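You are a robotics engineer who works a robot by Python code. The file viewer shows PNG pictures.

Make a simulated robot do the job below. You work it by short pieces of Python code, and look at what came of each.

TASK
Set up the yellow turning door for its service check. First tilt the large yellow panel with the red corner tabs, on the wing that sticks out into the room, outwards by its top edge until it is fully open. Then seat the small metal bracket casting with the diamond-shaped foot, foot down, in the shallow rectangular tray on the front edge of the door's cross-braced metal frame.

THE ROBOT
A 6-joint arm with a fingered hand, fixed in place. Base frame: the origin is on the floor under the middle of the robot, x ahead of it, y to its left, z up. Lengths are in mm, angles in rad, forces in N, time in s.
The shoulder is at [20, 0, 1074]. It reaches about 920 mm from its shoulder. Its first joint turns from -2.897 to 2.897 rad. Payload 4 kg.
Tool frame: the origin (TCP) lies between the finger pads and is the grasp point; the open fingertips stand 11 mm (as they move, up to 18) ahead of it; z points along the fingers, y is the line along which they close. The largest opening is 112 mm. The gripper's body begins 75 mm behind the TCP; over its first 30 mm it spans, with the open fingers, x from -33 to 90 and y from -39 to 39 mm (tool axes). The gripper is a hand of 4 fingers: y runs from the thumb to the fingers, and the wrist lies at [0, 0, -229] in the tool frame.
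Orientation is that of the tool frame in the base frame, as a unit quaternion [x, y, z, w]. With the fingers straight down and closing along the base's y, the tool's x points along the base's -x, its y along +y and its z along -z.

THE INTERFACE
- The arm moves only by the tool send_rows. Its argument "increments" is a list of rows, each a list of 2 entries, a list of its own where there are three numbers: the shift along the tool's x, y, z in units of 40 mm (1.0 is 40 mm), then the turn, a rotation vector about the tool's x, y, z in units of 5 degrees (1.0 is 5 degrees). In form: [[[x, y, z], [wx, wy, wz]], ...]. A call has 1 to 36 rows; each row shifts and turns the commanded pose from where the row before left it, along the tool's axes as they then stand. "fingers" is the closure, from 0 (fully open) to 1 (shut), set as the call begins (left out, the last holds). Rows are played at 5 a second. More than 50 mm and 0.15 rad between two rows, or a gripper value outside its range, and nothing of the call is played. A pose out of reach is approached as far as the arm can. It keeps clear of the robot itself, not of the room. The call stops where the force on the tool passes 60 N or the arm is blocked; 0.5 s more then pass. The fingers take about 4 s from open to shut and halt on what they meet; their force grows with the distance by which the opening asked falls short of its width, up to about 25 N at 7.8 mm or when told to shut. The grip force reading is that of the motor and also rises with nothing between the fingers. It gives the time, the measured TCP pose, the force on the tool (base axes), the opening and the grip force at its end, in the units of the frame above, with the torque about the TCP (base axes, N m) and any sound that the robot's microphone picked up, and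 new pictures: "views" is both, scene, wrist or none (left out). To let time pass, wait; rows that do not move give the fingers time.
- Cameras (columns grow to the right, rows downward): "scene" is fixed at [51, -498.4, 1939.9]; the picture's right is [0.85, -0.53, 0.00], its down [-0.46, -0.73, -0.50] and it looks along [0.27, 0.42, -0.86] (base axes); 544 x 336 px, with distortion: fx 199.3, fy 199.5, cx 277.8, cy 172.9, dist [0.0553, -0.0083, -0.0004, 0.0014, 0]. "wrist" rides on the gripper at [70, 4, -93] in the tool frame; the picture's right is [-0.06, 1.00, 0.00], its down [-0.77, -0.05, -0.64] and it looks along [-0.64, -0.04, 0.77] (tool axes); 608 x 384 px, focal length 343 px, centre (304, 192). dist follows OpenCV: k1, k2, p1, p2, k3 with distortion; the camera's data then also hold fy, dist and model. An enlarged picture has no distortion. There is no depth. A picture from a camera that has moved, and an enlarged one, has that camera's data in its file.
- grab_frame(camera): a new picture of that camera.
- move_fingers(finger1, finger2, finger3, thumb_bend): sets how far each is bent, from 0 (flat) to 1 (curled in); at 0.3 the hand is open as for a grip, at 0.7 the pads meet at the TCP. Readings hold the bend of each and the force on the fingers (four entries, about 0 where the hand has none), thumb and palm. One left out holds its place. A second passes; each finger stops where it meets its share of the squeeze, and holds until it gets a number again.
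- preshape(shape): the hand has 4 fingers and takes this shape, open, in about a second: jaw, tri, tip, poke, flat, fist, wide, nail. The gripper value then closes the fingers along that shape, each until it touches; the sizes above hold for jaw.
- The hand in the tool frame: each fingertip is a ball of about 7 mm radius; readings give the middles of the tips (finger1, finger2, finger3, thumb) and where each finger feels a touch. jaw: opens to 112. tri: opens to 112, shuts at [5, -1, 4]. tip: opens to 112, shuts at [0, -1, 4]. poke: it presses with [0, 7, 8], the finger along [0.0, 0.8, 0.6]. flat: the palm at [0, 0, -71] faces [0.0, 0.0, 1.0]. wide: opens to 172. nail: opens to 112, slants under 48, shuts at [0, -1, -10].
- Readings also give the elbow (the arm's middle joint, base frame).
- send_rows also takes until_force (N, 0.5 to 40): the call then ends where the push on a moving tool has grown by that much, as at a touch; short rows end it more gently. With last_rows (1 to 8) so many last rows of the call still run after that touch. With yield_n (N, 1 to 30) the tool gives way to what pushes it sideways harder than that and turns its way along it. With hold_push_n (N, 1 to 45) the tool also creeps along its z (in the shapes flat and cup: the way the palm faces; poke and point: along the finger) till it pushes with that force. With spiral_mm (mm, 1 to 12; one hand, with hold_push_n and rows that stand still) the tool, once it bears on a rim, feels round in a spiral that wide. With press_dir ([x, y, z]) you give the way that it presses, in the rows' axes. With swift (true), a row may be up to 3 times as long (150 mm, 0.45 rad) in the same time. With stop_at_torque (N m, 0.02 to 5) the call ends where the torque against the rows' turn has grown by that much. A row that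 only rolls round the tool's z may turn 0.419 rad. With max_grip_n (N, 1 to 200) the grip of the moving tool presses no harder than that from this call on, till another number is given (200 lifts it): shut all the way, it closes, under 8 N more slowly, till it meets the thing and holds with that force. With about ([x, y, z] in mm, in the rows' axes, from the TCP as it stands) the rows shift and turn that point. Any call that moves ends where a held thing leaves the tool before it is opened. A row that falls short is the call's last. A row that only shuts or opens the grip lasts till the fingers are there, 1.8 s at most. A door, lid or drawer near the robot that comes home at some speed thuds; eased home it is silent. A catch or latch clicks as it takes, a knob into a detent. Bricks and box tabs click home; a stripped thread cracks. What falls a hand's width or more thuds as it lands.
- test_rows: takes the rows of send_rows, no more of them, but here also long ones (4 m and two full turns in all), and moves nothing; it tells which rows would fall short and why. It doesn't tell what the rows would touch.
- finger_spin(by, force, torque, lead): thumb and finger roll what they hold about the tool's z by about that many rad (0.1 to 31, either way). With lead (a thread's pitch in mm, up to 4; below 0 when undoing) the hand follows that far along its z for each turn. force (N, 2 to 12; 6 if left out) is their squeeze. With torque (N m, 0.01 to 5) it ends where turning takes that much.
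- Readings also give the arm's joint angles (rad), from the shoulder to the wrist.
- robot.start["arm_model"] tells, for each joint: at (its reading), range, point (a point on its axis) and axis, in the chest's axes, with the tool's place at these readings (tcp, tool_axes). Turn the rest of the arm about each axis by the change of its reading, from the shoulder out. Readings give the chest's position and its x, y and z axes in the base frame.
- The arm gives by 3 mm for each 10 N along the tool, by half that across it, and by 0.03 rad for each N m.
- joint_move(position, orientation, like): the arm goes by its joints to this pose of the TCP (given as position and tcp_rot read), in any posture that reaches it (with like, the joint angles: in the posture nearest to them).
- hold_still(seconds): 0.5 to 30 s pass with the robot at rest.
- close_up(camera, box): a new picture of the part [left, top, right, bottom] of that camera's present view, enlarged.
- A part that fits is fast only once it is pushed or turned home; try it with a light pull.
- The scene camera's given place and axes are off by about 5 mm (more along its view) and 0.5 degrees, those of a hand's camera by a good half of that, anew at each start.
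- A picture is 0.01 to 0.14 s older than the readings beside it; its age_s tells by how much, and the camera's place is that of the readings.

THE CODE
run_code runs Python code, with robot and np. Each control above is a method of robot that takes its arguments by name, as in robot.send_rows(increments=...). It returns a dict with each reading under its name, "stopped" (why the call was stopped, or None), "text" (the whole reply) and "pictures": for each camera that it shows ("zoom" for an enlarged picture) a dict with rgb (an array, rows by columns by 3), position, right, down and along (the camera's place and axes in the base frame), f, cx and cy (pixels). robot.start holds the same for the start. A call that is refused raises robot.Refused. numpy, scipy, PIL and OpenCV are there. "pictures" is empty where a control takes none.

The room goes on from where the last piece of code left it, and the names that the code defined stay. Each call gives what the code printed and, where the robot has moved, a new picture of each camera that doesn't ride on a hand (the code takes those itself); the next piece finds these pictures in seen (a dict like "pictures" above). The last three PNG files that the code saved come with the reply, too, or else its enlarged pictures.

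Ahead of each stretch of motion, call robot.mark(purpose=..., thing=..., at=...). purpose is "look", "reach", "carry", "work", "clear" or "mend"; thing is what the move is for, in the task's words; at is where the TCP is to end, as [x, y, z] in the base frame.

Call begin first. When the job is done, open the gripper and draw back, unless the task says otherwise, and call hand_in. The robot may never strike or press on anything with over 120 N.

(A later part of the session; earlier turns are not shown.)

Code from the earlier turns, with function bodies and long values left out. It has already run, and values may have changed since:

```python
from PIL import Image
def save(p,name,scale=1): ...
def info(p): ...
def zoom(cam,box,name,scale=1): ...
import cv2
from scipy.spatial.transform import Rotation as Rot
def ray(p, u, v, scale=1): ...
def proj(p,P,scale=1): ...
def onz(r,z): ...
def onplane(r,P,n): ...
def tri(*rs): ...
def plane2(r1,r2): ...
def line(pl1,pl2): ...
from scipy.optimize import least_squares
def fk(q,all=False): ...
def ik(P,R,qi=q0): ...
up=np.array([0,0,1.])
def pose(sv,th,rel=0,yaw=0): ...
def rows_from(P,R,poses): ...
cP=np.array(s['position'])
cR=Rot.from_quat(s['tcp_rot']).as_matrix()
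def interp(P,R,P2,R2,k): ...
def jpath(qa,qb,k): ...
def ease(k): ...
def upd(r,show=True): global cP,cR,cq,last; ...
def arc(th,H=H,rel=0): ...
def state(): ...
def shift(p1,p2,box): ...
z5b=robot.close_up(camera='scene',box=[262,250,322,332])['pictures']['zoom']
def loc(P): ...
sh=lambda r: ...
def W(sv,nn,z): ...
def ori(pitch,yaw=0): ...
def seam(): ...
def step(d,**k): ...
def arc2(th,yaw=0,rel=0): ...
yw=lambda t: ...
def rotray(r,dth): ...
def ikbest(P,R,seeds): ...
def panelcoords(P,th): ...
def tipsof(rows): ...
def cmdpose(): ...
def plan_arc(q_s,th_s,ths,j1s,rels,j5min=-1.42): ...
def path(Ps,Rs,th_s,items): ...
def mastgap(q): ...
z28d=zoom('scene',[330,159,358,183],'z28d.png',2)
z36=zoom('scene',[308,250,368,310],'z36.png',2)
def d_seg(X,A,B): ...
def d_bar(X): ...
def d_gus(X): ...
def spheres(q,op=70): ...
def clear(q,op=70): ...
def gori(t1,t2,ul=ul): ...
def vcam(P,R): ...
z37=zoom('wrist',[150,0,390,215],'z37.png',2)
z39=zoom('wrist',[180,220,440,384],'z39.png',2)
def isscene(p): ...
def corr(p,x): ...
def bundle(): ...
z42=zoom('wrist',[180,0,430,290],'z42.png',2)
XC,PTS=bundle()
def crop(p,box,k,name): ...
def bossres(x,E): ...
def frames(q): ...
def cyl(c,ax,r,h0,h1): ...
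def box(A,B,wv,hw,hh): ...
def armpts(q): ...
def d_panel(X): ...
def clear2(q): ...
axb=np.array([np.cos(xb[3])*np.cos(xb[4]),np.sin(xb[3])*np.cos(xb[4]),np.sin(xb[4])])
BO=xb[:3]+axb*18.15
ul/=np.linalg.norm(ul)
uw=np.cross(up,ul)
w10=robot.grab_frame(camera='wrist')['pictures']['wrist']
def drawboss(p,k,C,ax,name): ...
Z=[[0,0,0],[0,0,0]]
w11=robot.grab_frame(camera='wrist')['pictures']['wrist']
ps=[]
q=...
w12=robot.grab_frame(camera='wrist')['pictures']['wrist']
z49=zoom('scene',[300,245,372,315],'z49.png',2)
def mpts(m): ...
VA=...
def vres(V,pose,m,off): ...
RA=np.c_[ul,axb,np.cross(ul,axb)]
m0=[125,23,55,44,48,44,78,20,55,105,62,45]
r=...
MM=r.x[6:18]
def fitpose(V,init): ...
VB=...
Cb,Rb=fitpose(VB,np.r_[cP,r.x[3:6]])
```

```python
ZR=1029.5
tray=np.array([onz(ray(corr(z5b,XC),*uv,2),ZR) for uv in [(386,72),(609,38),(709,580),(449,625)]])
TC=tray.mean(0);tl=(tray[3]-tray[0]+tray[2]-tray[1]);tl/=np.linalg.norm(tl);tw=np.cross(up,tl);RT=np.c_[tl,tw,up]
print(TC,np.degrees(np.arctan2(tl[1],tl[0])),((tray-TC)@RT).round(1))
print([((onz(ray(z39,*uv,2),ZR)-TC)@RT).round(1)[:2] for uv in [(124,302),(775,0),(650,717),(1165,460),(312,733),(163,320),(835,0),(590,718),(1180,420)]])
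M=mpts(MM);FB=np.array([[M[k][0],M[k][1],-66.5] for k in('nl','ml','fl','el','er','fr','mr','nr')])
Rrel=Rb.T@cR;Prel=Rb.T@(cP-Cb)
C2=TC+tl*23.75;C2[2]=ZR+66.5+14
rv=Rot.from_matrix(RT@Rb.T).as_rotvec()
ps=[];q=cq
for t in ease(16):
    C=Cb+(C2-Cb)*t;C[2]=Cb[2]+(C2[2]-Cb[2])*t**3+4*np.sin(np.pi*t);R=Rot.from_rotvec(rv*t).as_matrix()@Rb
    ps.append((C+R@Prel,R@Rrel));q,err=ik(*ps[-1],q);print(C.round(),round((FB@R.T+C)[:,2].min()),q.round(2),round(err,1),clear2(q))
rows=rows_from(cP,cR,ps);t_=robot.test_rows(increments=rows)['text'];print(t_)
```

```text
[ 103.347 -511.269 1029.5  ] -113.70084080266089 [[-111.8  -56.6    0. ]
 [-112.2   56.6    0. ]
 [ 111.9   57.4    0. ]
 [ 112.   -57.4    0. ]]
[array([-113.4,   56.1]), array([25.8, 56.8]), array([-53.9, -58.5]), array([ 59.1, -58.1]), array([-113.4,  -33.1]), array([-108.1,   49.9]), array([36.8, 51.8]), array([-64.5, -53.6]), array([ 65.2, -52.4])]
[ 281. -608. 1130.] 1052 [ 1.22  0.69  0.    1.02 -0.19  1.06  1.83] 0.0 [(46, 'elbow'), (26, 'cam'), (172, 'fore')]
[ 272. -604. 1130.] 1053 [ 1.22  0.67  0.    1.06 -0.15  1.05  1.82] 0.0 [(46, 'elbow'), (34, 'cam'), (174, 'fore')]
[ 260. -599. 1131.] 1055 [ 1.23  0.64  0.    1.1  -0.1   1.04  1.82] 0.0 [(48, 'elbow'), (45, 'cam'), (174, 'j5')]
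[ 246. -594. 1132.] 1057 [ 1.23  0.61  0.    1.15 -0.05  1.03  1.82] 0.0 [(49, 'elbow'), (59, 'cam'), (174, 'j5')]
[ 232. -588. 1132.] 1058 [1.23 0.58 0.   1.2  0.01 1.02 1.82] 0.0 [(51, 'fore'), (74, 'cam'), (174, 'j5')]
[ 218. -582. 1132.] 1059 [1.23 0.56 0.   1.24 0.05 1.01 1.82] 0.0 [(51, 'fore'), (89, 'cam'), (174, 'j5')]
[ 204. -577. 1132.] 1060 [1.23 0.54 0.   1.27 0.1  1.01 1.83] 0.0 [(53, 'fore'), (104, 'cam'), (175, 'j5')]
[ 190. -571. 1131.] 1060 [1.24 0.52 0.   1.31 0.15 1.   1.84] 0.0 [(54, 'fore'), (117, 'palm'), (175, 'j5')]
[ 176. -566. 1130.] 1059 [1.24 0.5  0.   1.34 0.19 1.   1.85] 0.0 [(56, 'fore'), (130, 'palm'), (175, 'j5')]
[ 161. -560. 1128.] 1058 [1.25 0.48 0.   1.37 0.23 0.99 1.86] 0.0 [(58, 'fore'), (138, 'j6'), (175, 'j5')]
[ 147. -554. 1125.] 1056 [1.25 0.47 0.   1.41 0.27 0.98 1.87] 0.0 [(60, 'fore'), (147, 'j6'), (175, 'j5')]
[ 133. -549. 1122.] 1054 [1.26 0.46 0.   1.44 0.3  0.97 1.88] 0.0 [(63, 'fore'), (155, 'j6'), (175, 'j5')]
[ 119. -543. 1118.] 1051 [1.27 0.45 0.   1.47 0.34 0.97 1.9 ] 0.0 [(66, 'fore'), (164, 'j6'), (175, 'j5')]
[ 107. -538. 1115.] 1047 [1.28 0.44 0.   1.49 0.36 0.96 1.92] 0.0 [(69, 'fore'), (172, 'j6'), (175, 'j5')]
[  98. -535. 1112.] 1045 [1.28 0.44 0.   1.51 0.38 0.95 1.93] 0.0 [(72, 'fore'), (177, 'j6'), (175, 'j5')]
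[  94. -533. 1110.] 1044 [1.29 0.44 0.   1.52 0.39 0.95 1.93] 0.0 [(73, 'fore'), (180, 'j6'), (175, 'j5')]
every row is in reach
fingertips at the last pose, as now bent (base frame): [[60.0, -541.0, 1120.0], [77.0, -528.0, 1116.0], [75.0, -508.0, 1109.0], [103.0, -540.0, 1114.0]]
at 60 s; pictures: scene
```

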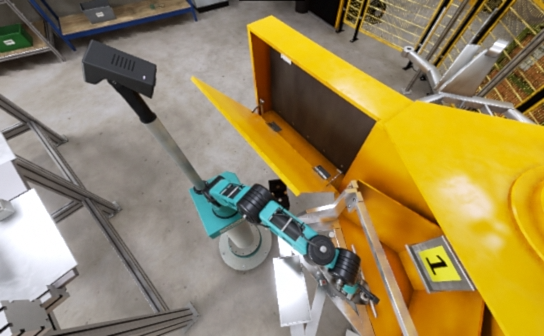

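```python
upd(robot.send_rows(increments=rows))
def drawall(p,k,C,R,name):
    im=cv2.resize(np.asarray(p['rgb']).astype(np.uint8),None,fx=k,fy=k,interpolation=cv2.INTER_CUBIC);pc=corr(p,XC)
    for nm,v in M.items(): cv2.circle(im,tuple(int(x) for x in proj(pc,C+R@v,k)),2,(255,0,0),-1)
    for sx in(-1,1):
        for sy in(-1,1):
            for l,w_ in((107.3,52.2),(112,57)): cv2.circle(im,tuple(int(x) for x in proj(pc,TC+tl*l*sx+tw*w_*sy,k)),2,(0,0,255),-1)
    Image.fromarray(im).save(name)
Rn=cR@Rrel.T;Cn=cP-Rn@Prel;print(Cn,(Cn-TC)@RT,Rot.from_matrix(Rn).as_euler('ZYX',degrees=True))
w13=robot.grab_frame(camera='wrist')['pictures']['wrist'];drawall(w13,2,Cn,Rn,'w13.png')
z50=robot.close_up(camera='wrist',box=[190,235,440,384])['pictures']['zoom'];drawall(z50,2,Cn,Rn,'z50.png')
z51=robot.close_up(camera='scene',box=[262,250,322,336])['pictures']['zoom'];drawall(z51,2,Cn,Rn,'z51.png')
```

```text
clock: 63.9
position: [89.6, -532.4, 1117.1]
tcp_rot: [-0.54, 0.828, -0.064, -0.135]
wrist_force: [0.4, -0.3, -9.7]
moment: [-0.16, 0.06, 0.01]
width: 25.7
grip_force: 25.0
shape: jaw
bend: [0.59, 0.66, 0.59, 0.62]
finger forces: [8.8, 3.9, 7.8, 0.1, 20.2, 0.0]
fingertips: [[19.3, 21.7, 4.2], [-0.6, 13.1, 1.8], [-19.6, 22.1, 4.0], [-0.1, -16.9, 1.0]]
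touch: [[20.2, 17.6, 2.7], [0.8, 19.4, -7.1], [-18.9, 17.5, 3.9], [0.3, -17.2, -2.2]]
joint angles: [1.292, 0.433, 0.0, 1.522, 0.386, 0.946, 1.923]
elbow: [74.6, -188.1, 1409.7]
joints allow a turn about the tool's z of: [1.047, -4.887]
chest position: [0.5, -0.3, 1074.6]
chest axes: [[1.0, 0.0, 0.0], [0.0, 1.0, 0.0001], [0.0, -0.0001, 1.0]]
[  92.286 -533.338 1111.483] [24.654 -1.258 81.983] [-113.138   -0.073    0.088]
at 64 s; pictures: scene, w13.png, z50.png, z51.png
```

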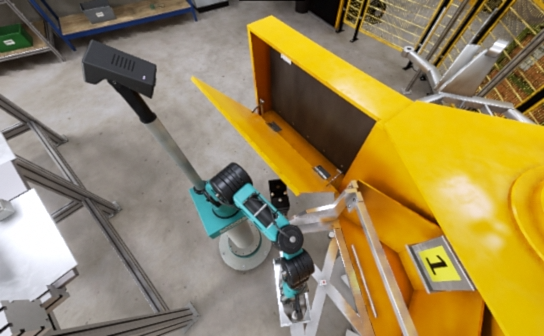

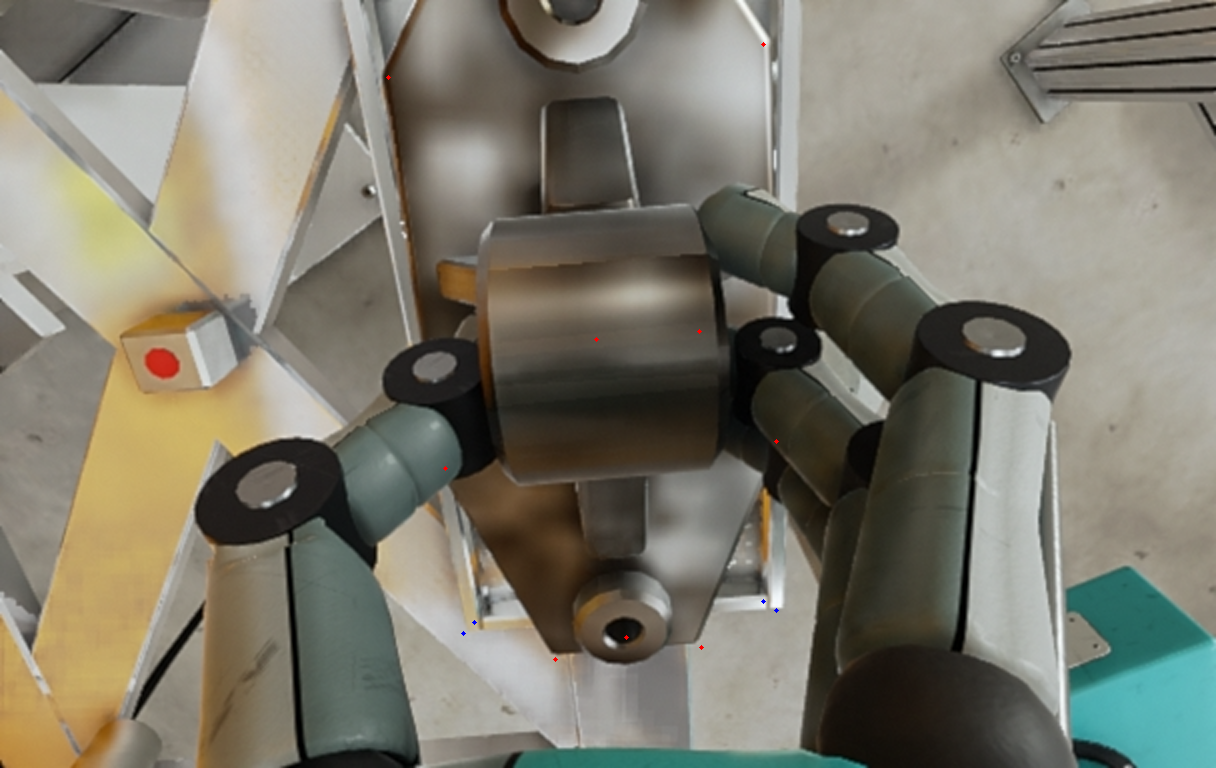

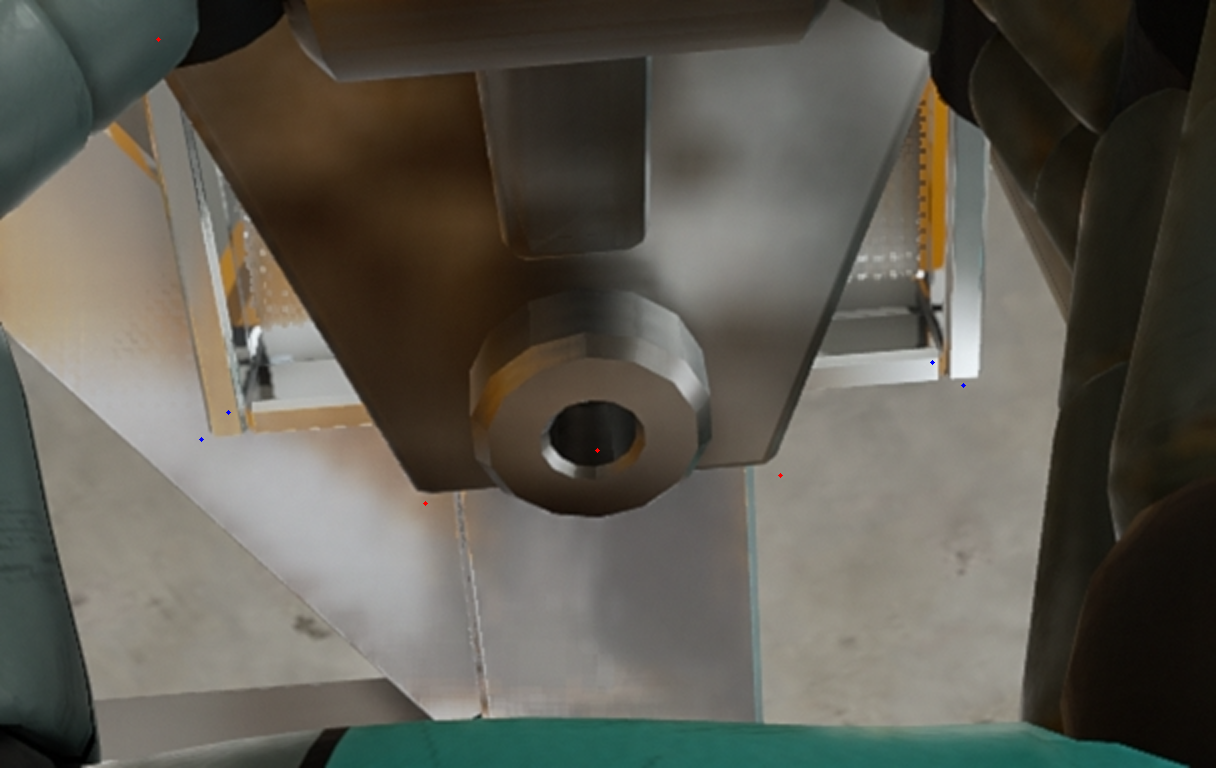

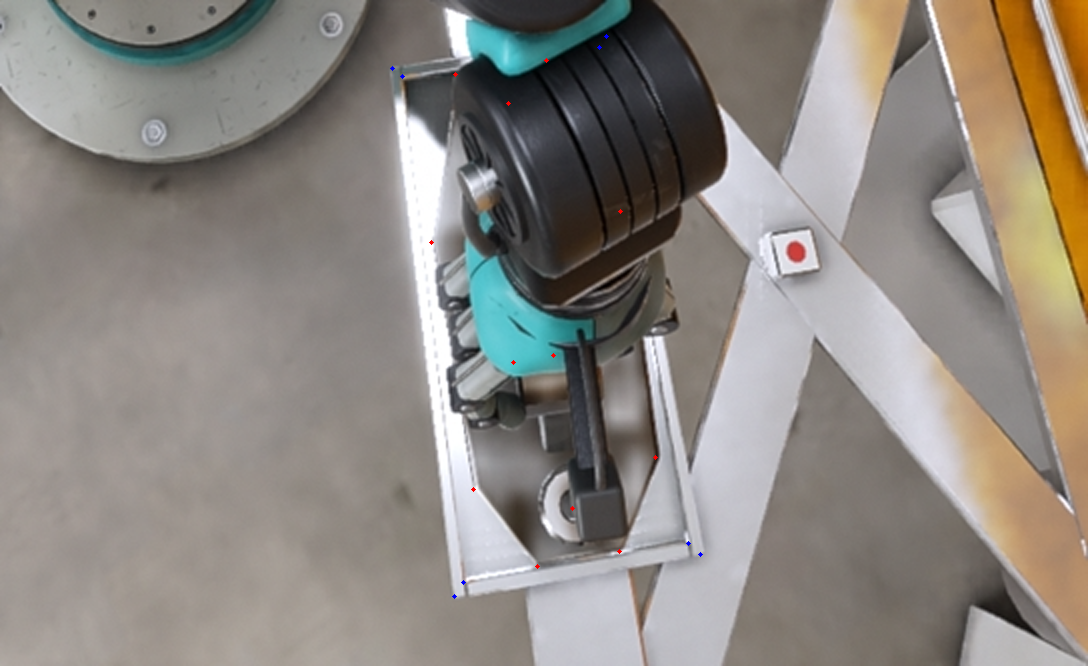

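```python
Rt=Rot.from_rotvec(tw*np.radians(0.7)+up*np.radians(-0.3)).as_matrix()
rv=Rot.from_matrix(Rt).as_rotvec()
ps=[]
for d in (2.5,7,12,16.5,20,22.5,24.5,26,27.5,29,30.5,32,33.5,35,36.5,38):
    t=min(1,d/12);ps.append((cP-up*d-tl*0.4*t,Rot.from_rotvec(rv*t).as_matrix()@cR))
robot.mark(purpose='carry',thing='small metal bracket casting',at=(cP-up*27).round().tolist())
upd(robot.send_rows(increments=rows_from(cP,cR,ps),until_force=9))
Rn=cR@Rrel.T;Cn=cP-Rn@Prel;print(Cn,(Cn-TC)@RT,Rot.from_matrix(Rn).as_euler('ZYX',degrees=True))
w14=robot.grab_frame(camera='wrist')['pictures']['wrist'];save(w14,'w14.png',2)
z52=zoom('wrist',[190,235,440,384],'z52.png',2)
z53=zoom('scene',[268,295,318,333],'z53.png',2)
```

```text
clock: 66.5
position: [89.8, -532.5, 1093.3]
tcp_rot: [-0.538, 0.831, -0.059, -0.13]
wrist_force: [0.2, -0.9, -8.4]
moment: [0.02, 0.13, 0.05]
width: 25.5
grip_force: 24.4
shape: jaw
bend: [0.59, 0.67, 0.59, 0.62]
finger forces: [8.6, 3.3, 8.9, 0.0, 20.2, 0.1]
fingertips: [[19.3, 21.7, 4.2], [-0.6, 12.0, 1.6], [-19.6, 22.1, 4.0], [-0.1, -16.9, 1.0]]
touch: [[19.1, 18.3, 4.1], [1.2, 17.8, -8.1], [-18.7, 17.8, 4.1], [-0.1, -18.0, -3.1]]
joint angles: [1.3, 0.457, 0.0, 1.562, 0.349, 0.901, 1.965]
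elbow: [76.0, -195.0, 1406.0]
joints allow a turn about the tool's z of: [1.047, -4.887]
chest position: [0.5, -0.3, 1074.6]
chest axes: [[1.0, 0.0, 0.0], [0.0, 1.0, 0.0001], [0.0, -0.0001, 1.0]]
stopped in row 10: the force on the tool changed by as much as was asked; the commanded pose now lies on the row's line, as far along as the tool got
[  92.501 -533.382 1087.681] [24.608 -1.043 58.181] [-113.555    0.729   -0.012]
z52.png (384, 608, 3) {'position': array([  75.7, -569.7, 1201.2]), 'right': array([-0.883,  0.469,  0.025]), 'down': array([0.439, 0.805, 0.399]), 'along': array([ 0.167,  0.364, -0.916]), 'f': 834.6, 'cx': 277.2, 'cy': -82.9, 'age_s': 0.121}
z53.png (333, 544, 3) {'position': array([  51. , -498.4, 1939.9]), 'right': array([ 0.847, -0.532,  0.   ]), 'down': array([-0.46 , -0.733, -0.502]), 'along': array([ 0.267,  0.425, -0.865]), 'f': 1852.2, 'cx': 134.5, 'cy': -1110.9, 'age_s': 0.13}
at 66 s; pictures: scene, w14.png, z52.png, z53.png
```

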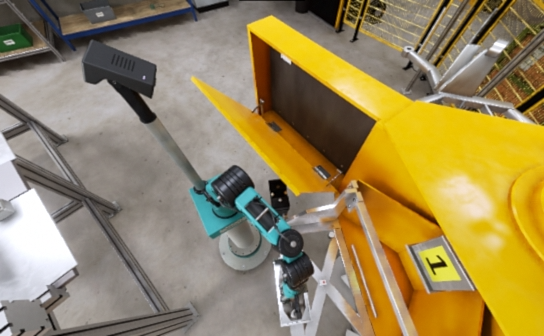

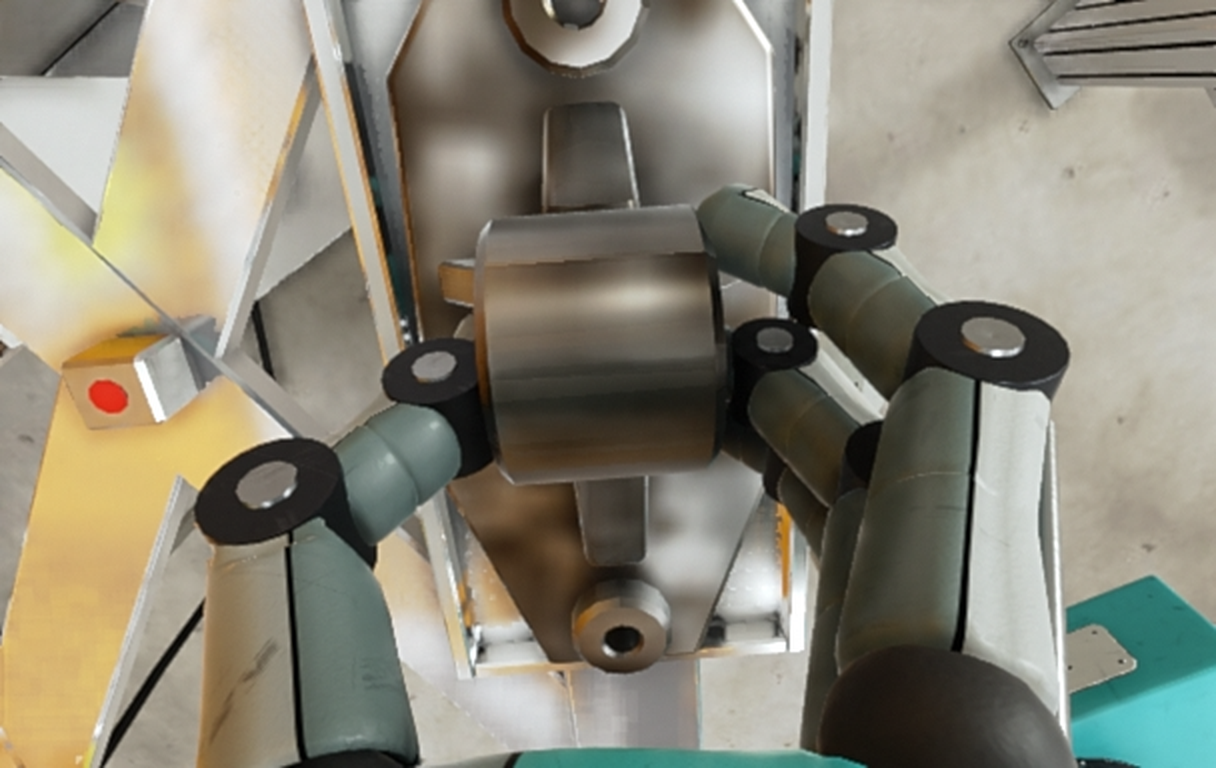

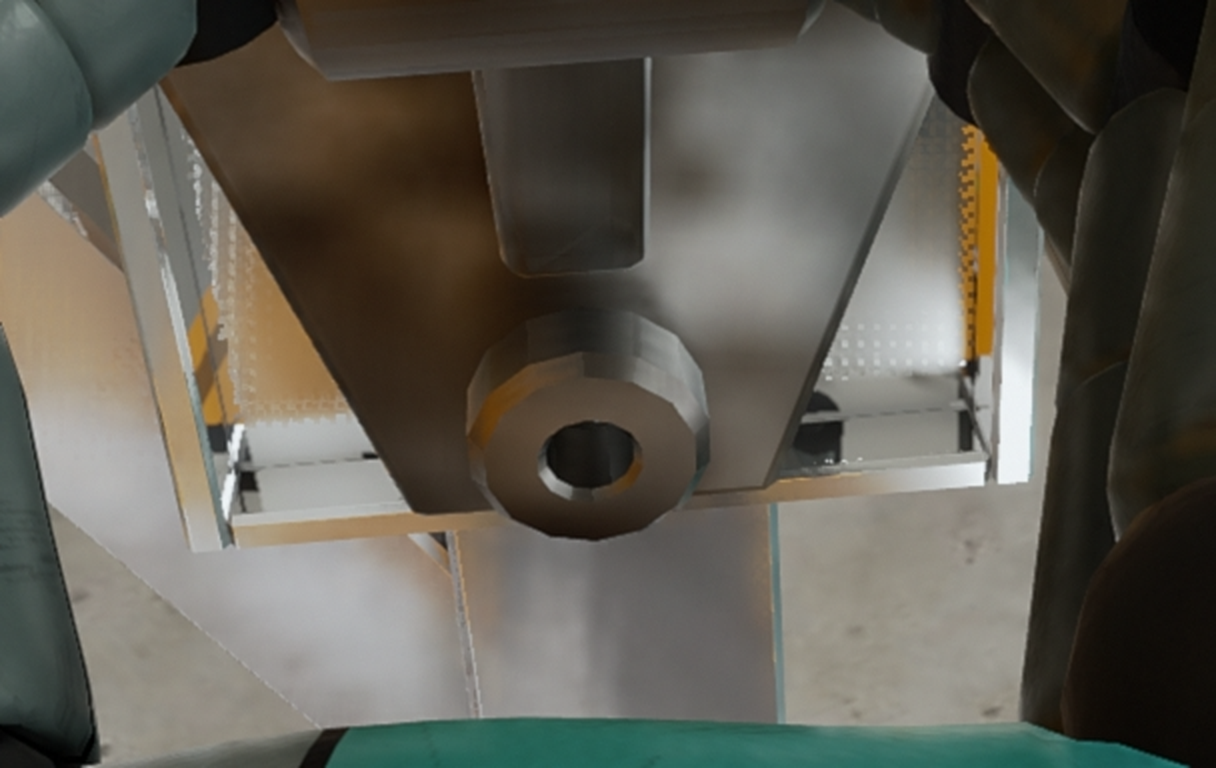

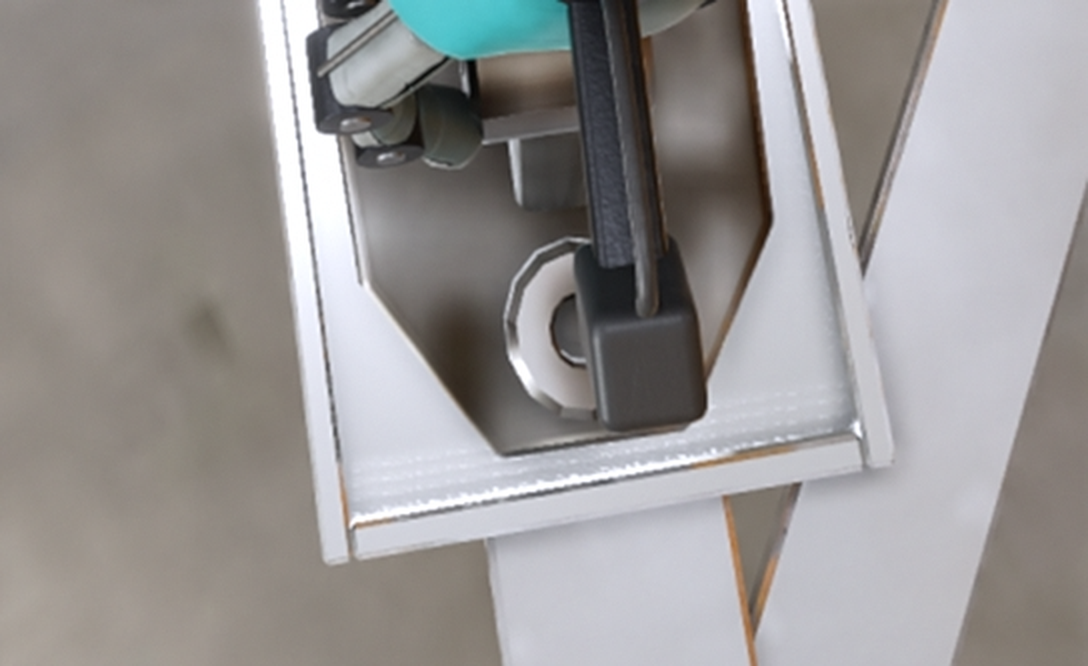

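```python
ps=[(cP-up*d+tl*0.25*d,cR) for d in (1,2,3)]
upd(robot.send_rows(increments=rows_from(cP,cR,ps)))
Rn=cR@Rrel.T;Cn=cP-Rn@Prel;print(Cn,(Cn-TC)@RT,Rot.from_matrix(Rn).as_euler('ZYX',degrees=True))
w14=robot.grab_frame(camera='wrist')['pictures']['wrist'];save(w14,'w14.png',2)
z52=zoom('wrist',[190,235,440,384],'z52.png',2)
```

```text
clock: 67.3
position: [90.2, -533.8, 1091.3]
tcp_rot: [-0.538, 0.831, -0.059, -0.13]
wrist_force: [1.2, 1.4, -4.6]
moment: [0.05, 0.16, -0.05]
width: 25.5
grip_force: 24.9
shape: jaw
bend: [0.59, 0.67, 0.6, 0.62]
finger forces: [8.8, 2.7, 8.7, 0.0, 20.7, 0.1]
fingertips: [[19.3, 21.7, 4.2], [-0.6, 12.0, 1.6], [-19.6, 22.1, 4.0], [-0.1, -16.9, 1.0]]
touch: [[18.8, 18.3, 3.7], [0.6, 17.9, -9.7], [-19.2, 17.6, 4.2], [0.5, -18.6, -3.6]]
joint angles: [1.302, 0.459, 0.0, 1.559, 0.349, 0.901, 1.963]
elbow: [77.3, -196.7, 1408.6]
joints allow a turn about the tool's z of: [1.047, -4.887]
chest position: [0.5, -0.3, 1074.6]
chest axes: [[1.0, 0.0, 0.0], [0.0, 1.0, 0.0001], [0.0, -0.0001, 1.0]]
[  92.901 -534.682 1085.681] [25.637 -0.154 56.181] [-113.555    0.729   -0.012]
z52.png (384, 608, 3) {'position': array([  74.4, -570.6, 1199.9]), 'right': array([-0.882,  0.471,  0.027]), 'down': array([0.441, 0.803, 0.4  ]), 'along': array([ 0.167,  0.364, -0.916]), 'f': 834.6, 'cx': 277.2, 'cy': -82.9, 'age_s': 0.108}
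at 67 s; pictures: scene, w14.png, z52.png
```

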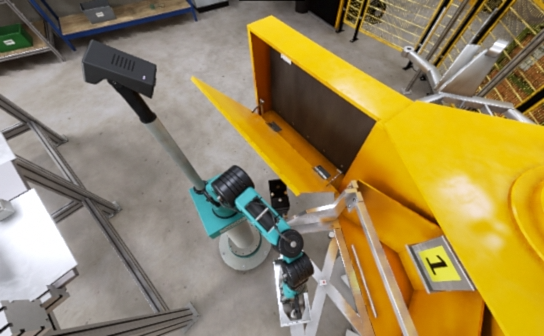

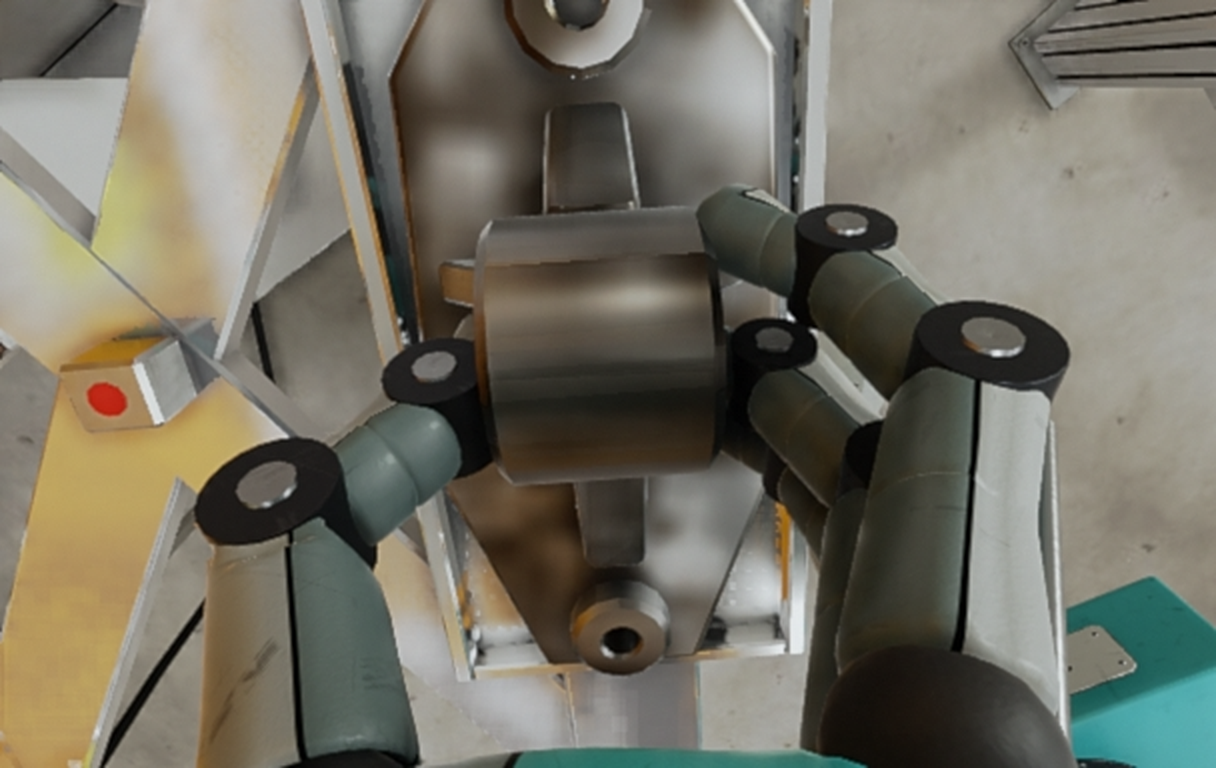

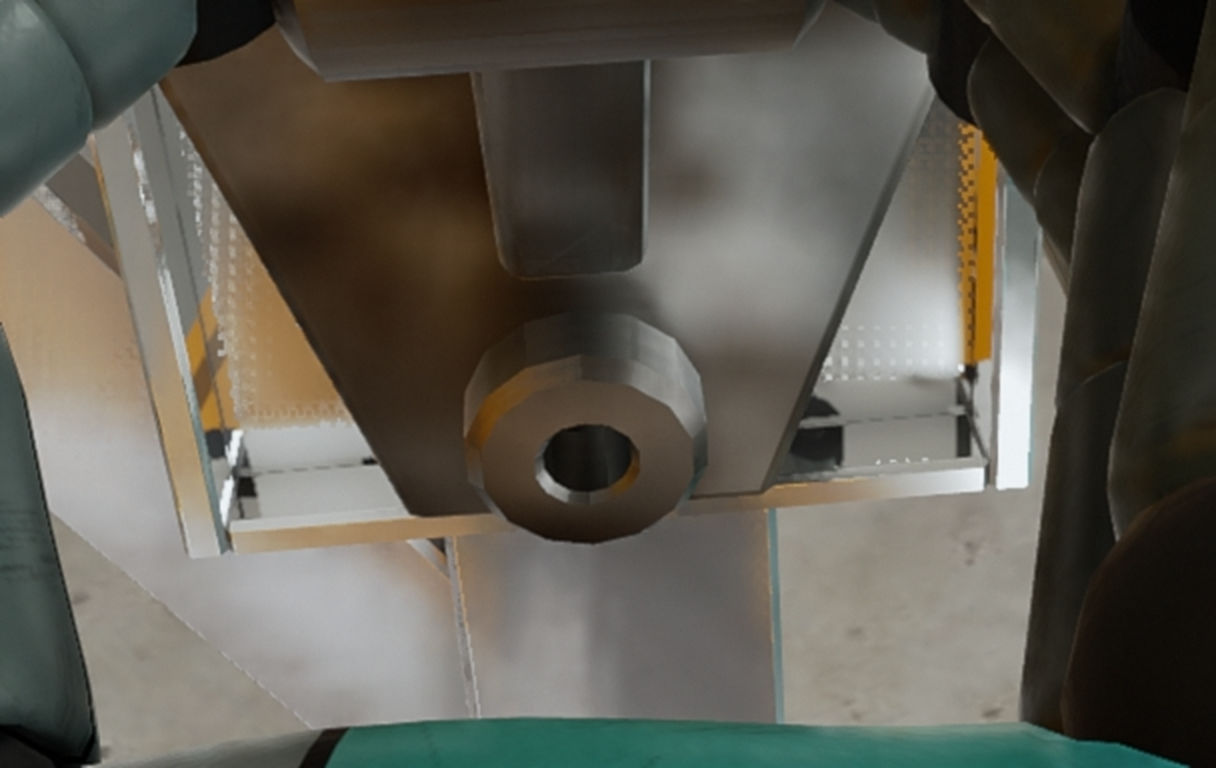

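```python
Pend=cP-cR[:,2]*70+up*60
robot.mark(purpose='clear',thing='small metal bracket casting',at=Pend.round().tolist())
upd(robot.send_rows(increments=rows_from(cP,cR,[(cP-up*1.5,cR)])+[Z]*6,fingers=0.42))
w15=robot.grab_frame(camera='wrist')['pictures']['wrist'];save(w15,'w15.png',2)
```

```text
clock: 69.0
position: [89.1, -533.8, 1088.9]
tcp_rot: [-0.538, 0.831, -0.059, -0.13]
wrist_force: [0.8, 0.3, -0.3]
mean force: [0.05, 0.24, 1.59]
moment: [-0.01, 0.0, -0.01]
width: 66.0
grip_force: 0.0
shape: jaw
bend: [0.46, 0.47, 0.46, 0.47]
finger forces: [0.1, 0.0, 0.0, 0.0, 0.0, 0.0]
fingertips: [[18.6, 41.6, 5.1], [-0.5, 38.8, 4.0], [-19.5, 40.0, 4.8], [-0.1, -40.9, 2.3]]
joint angles: [1.302, 0.463, 0.0, 1.566, 0.344, 0.89, 1.969]
elbow: [75.6, -198.8, 1404.8]
joints allow a turn about the tool's z of: [1.047, -4.887]
chest position: [0.5, -0.2, 1074.6]
chest axes: [[1.0, 0.0, 0.0], [0.0, 1.0, 0.0], [0.0, 0.0, 1.0]]
at 69 s; pictures: scene, w15.png
```

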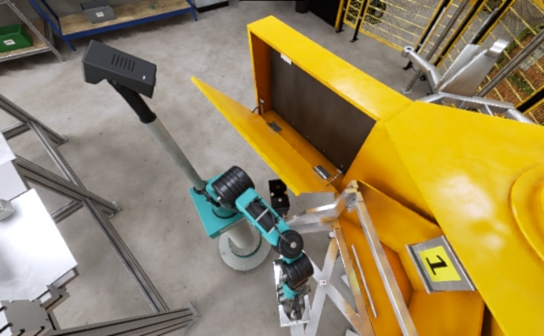

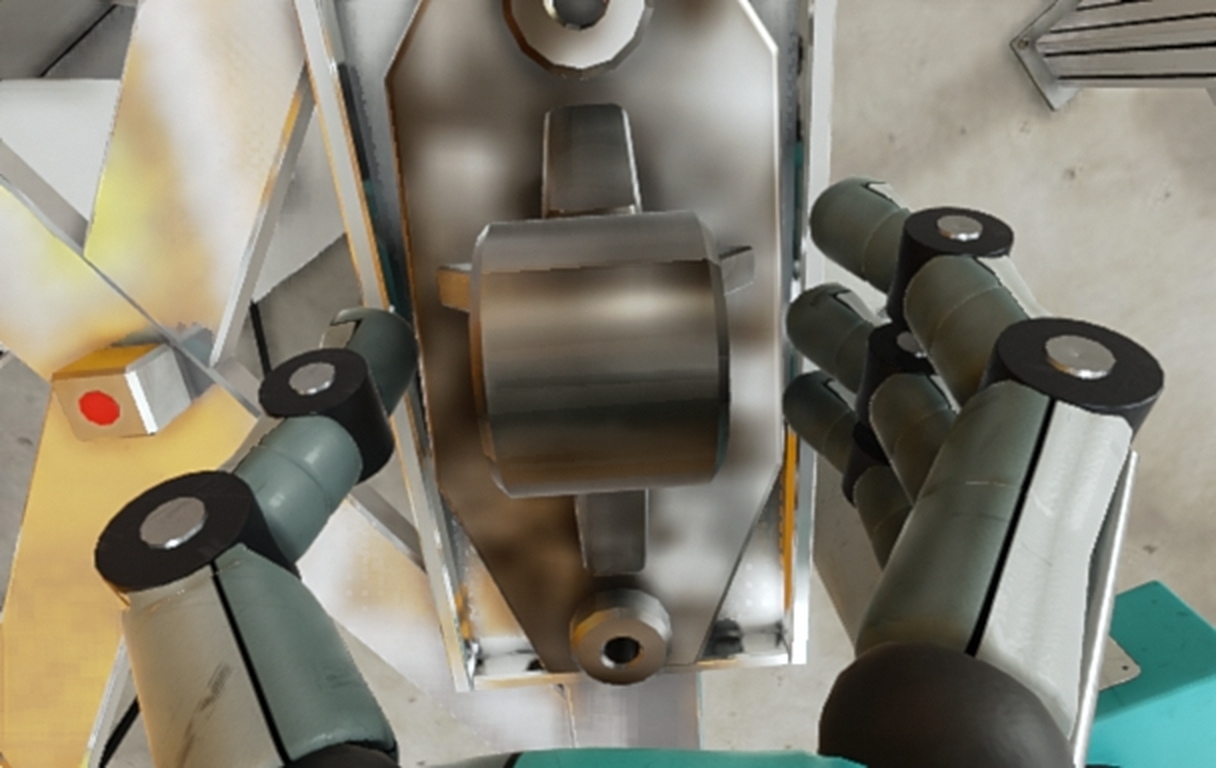

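```python
P1=cP-cR[:,2]*35+up*75;P2=np.array([0,-485,1225.])
ps=[];q=cq
for t in ease(11):
    P=(1-t)**2*cP+2*t*(1-t)*P1+t*t*P2;ps.append((P,cR));q,err=ik(P,cR,q);print(P.round(),(cR.T@(P-cP)).round(),round(err,1),clear2(q)[0])
rows=rows_from(cP,cR,ps);t_=robot.test_rows(increments=rows)['text'];assert t_.startswith('every')
robot.mark(purpose='clear',thing='small metal bracket casting',at=P2.tolist())
upd(robot.send_rows(increments=rows,fingers=0.0))
w16=robot.grab_frame(camera='wrist')['pictures']['wrist'];save(w16,'w16.png',2)
z54=zoom('scene',[262,250,322,332],'z54.png',2)
z55=zoom('scene',[330,159,358,183],'z55.png',2)
print(shift(z28d,z55,(170,160,265,240)))
```

```text
[  89. -533. 1098.] [ 2.  0. -8.] 0.0 (77, 'elbow')
[  89. -531. 1115.] [  5.   2. -26.] 0.0 (76, 'fore')
[  86. -528. 1135.] [  9.   7. -45.] 0.0 (76, 'fore')
[  81. -524. 1153.] [ 13.  14. -63.] 0.0 (77, 'fore')
[  74. -520. 1170.] [ 16.  23. -79.] 0.0 (81, 'fore')
[  64. -515. 1184.] [ 19.  34. -92.] 0.0 (84, 'fore')
[  53. -509. 1197.] [  22.   48. -104.] 0.0 (91, 'j5')
[  39. -502. 1208.] [  25.   64. -114.] 0.0 (98, 'elbow')
[  22. -495. 1217.] [  27.   82. -122.] 0.0 (106, 'elbow')
[   7. -488. 1223.] [  29.   99. -127.] 0.0 (112, 'elbow')
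[   0. -485. 1225.] [  30.  107. -129.] 0.0 (115, 'elbow')
clock: 71.7
position: [-2.2, -484.6, 1225.9]
tcp_rot: [-0.537, 0.831, -0.059, -0.131]
wrist_force: [0.3, 0.5, 0.1]
moment: [-0.03, -0.03, -0.02]
width: 111.6
grip_force: 0.0
shape: jaw
bend: [0.3, 0.3, 0.3, 0.3]
finger forces: [0.1, 0.0, 0.0, 0.0, 0.0, 0.0]
fingertips: [[18.3, 62.6, 3.9], [-0.2, 62.8, 5.8], [-19.2, 61.9, 5.1], [0.3, -63.8, 3.5]]
joint angles: [1.447, 0.258, 0.0, 1.424, 0.518, 1.192, 1.611]
elbow: [37.8, -135.7, 1440.0]
joints allow a turn about the tool's z of: [1.396, -4.538]
chest position: [0.5, -0.2, 1074.6]
chest axes: [[1.0, 0.0, 0.0], [0.0, 1.0, 0.0], [0.0, 0.0, 1.0]]
z54.png (333, 544, 3) {'position': array([  51. , -498.4, 1939.9]), 'right': array([ 0.847, -0.532,  0.   ]), 'down': array([-0.46 , -0.733, -0.502]), 'along': array([ 0.267,  0.425, -0.865]), 'f': 848.3, 'cx': 212.4, 'cy': -324.7, 'age_s': 0.135}
z55.png (333, 544, 3) {'position': array([  51. , -498.4, 1939.9]), 'right': array([ 0.847, -0.532,  0.   ]), 'down': array([-0.46 , -0.733, -0.502]), 'along': array([ 0.267,  0.425, -0.865]), 'f': 2787.7, 'cx': -646.4, 'cy': 192.6, 'age_s': 0.135}
(array([0.006, 0.007]), 1.0)
at 72 s; pictures: scene, w16.png, z54.png, z55.png
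```

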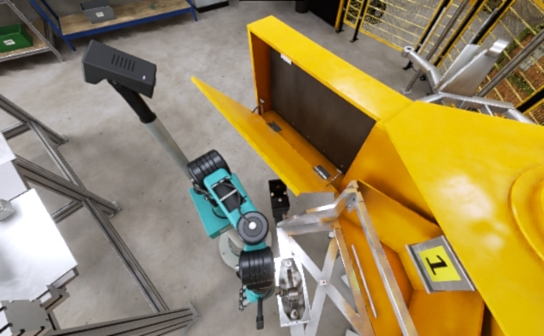

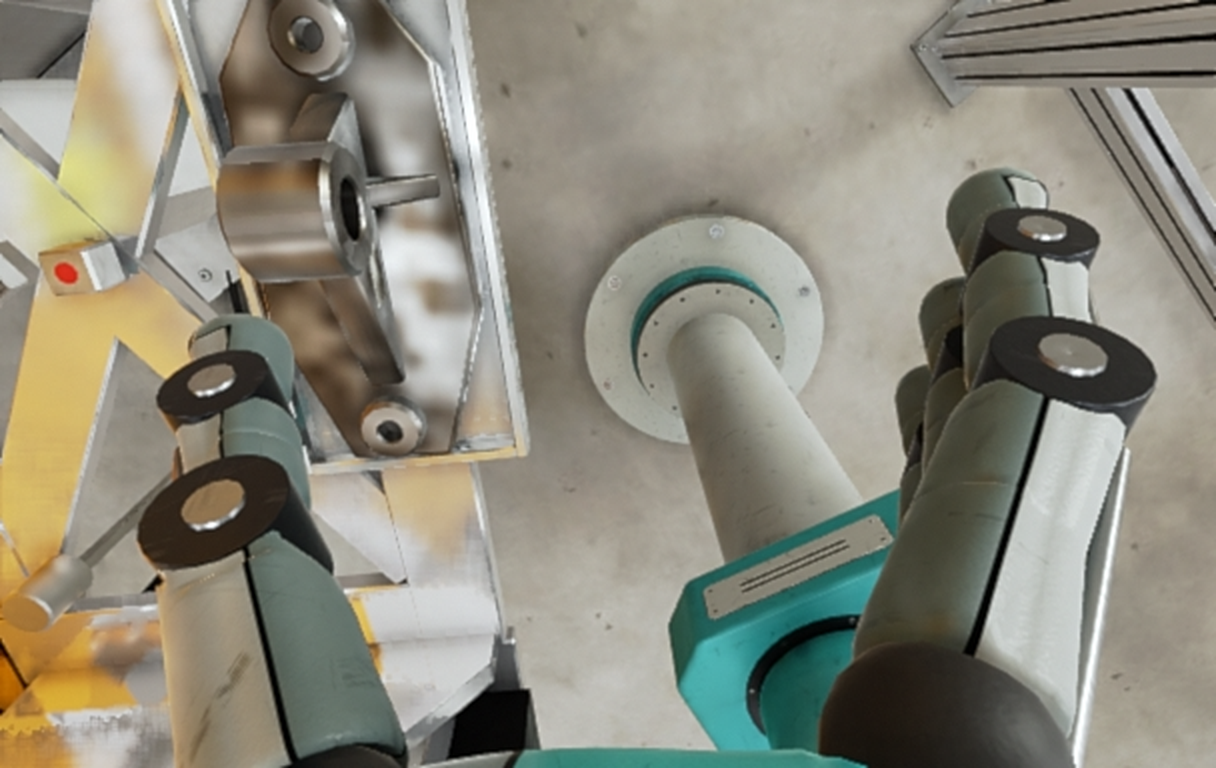

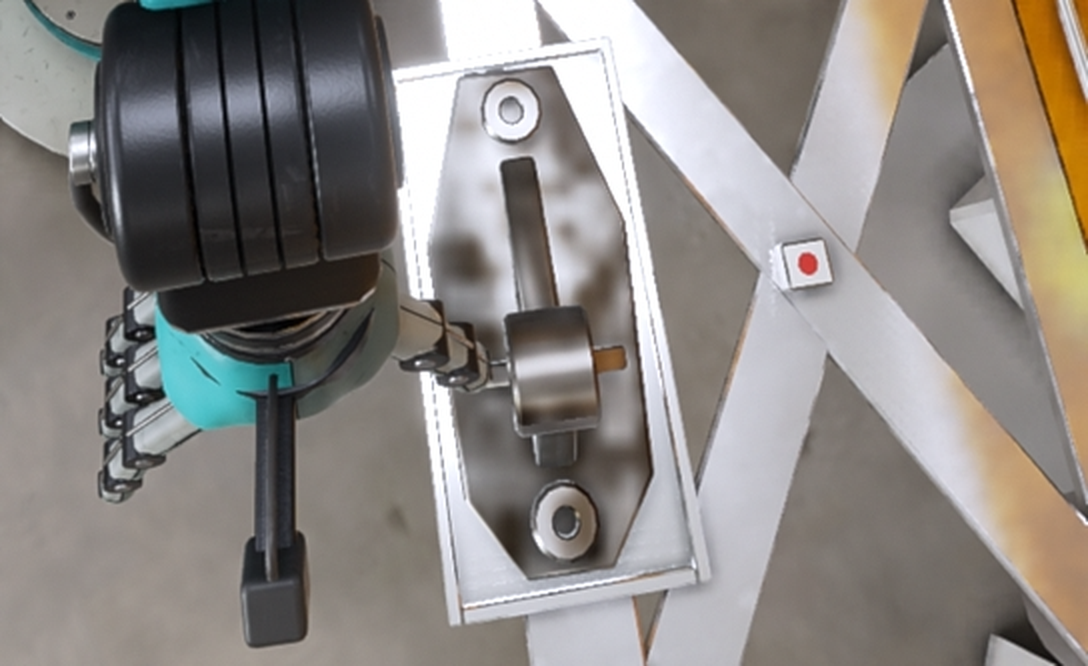

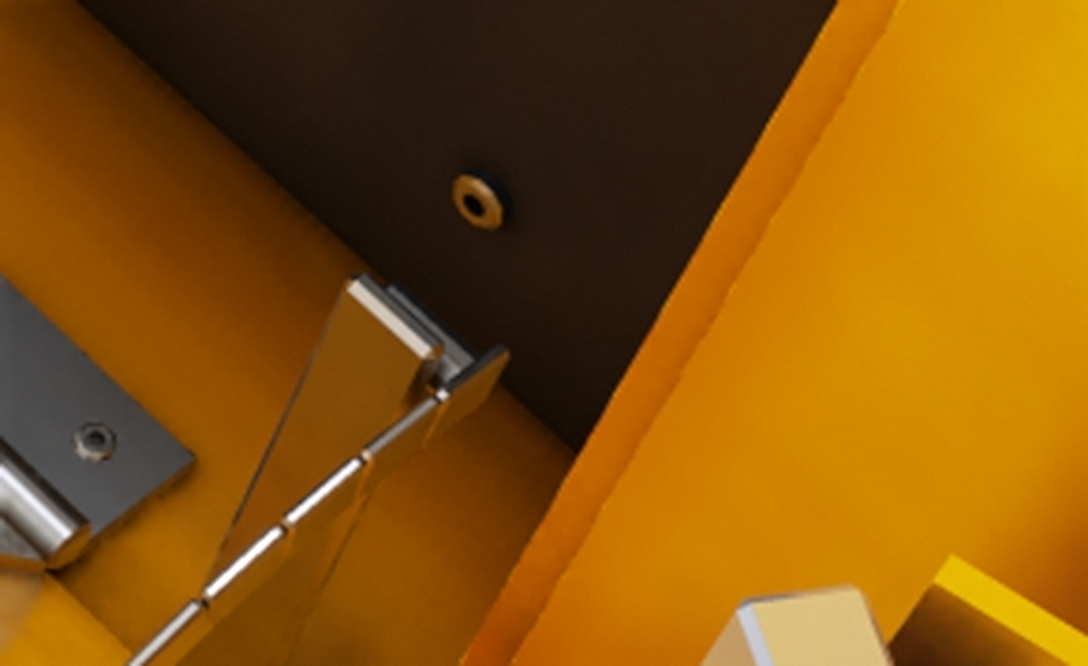

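Request:
hand_in()

```text
Handed in.
```

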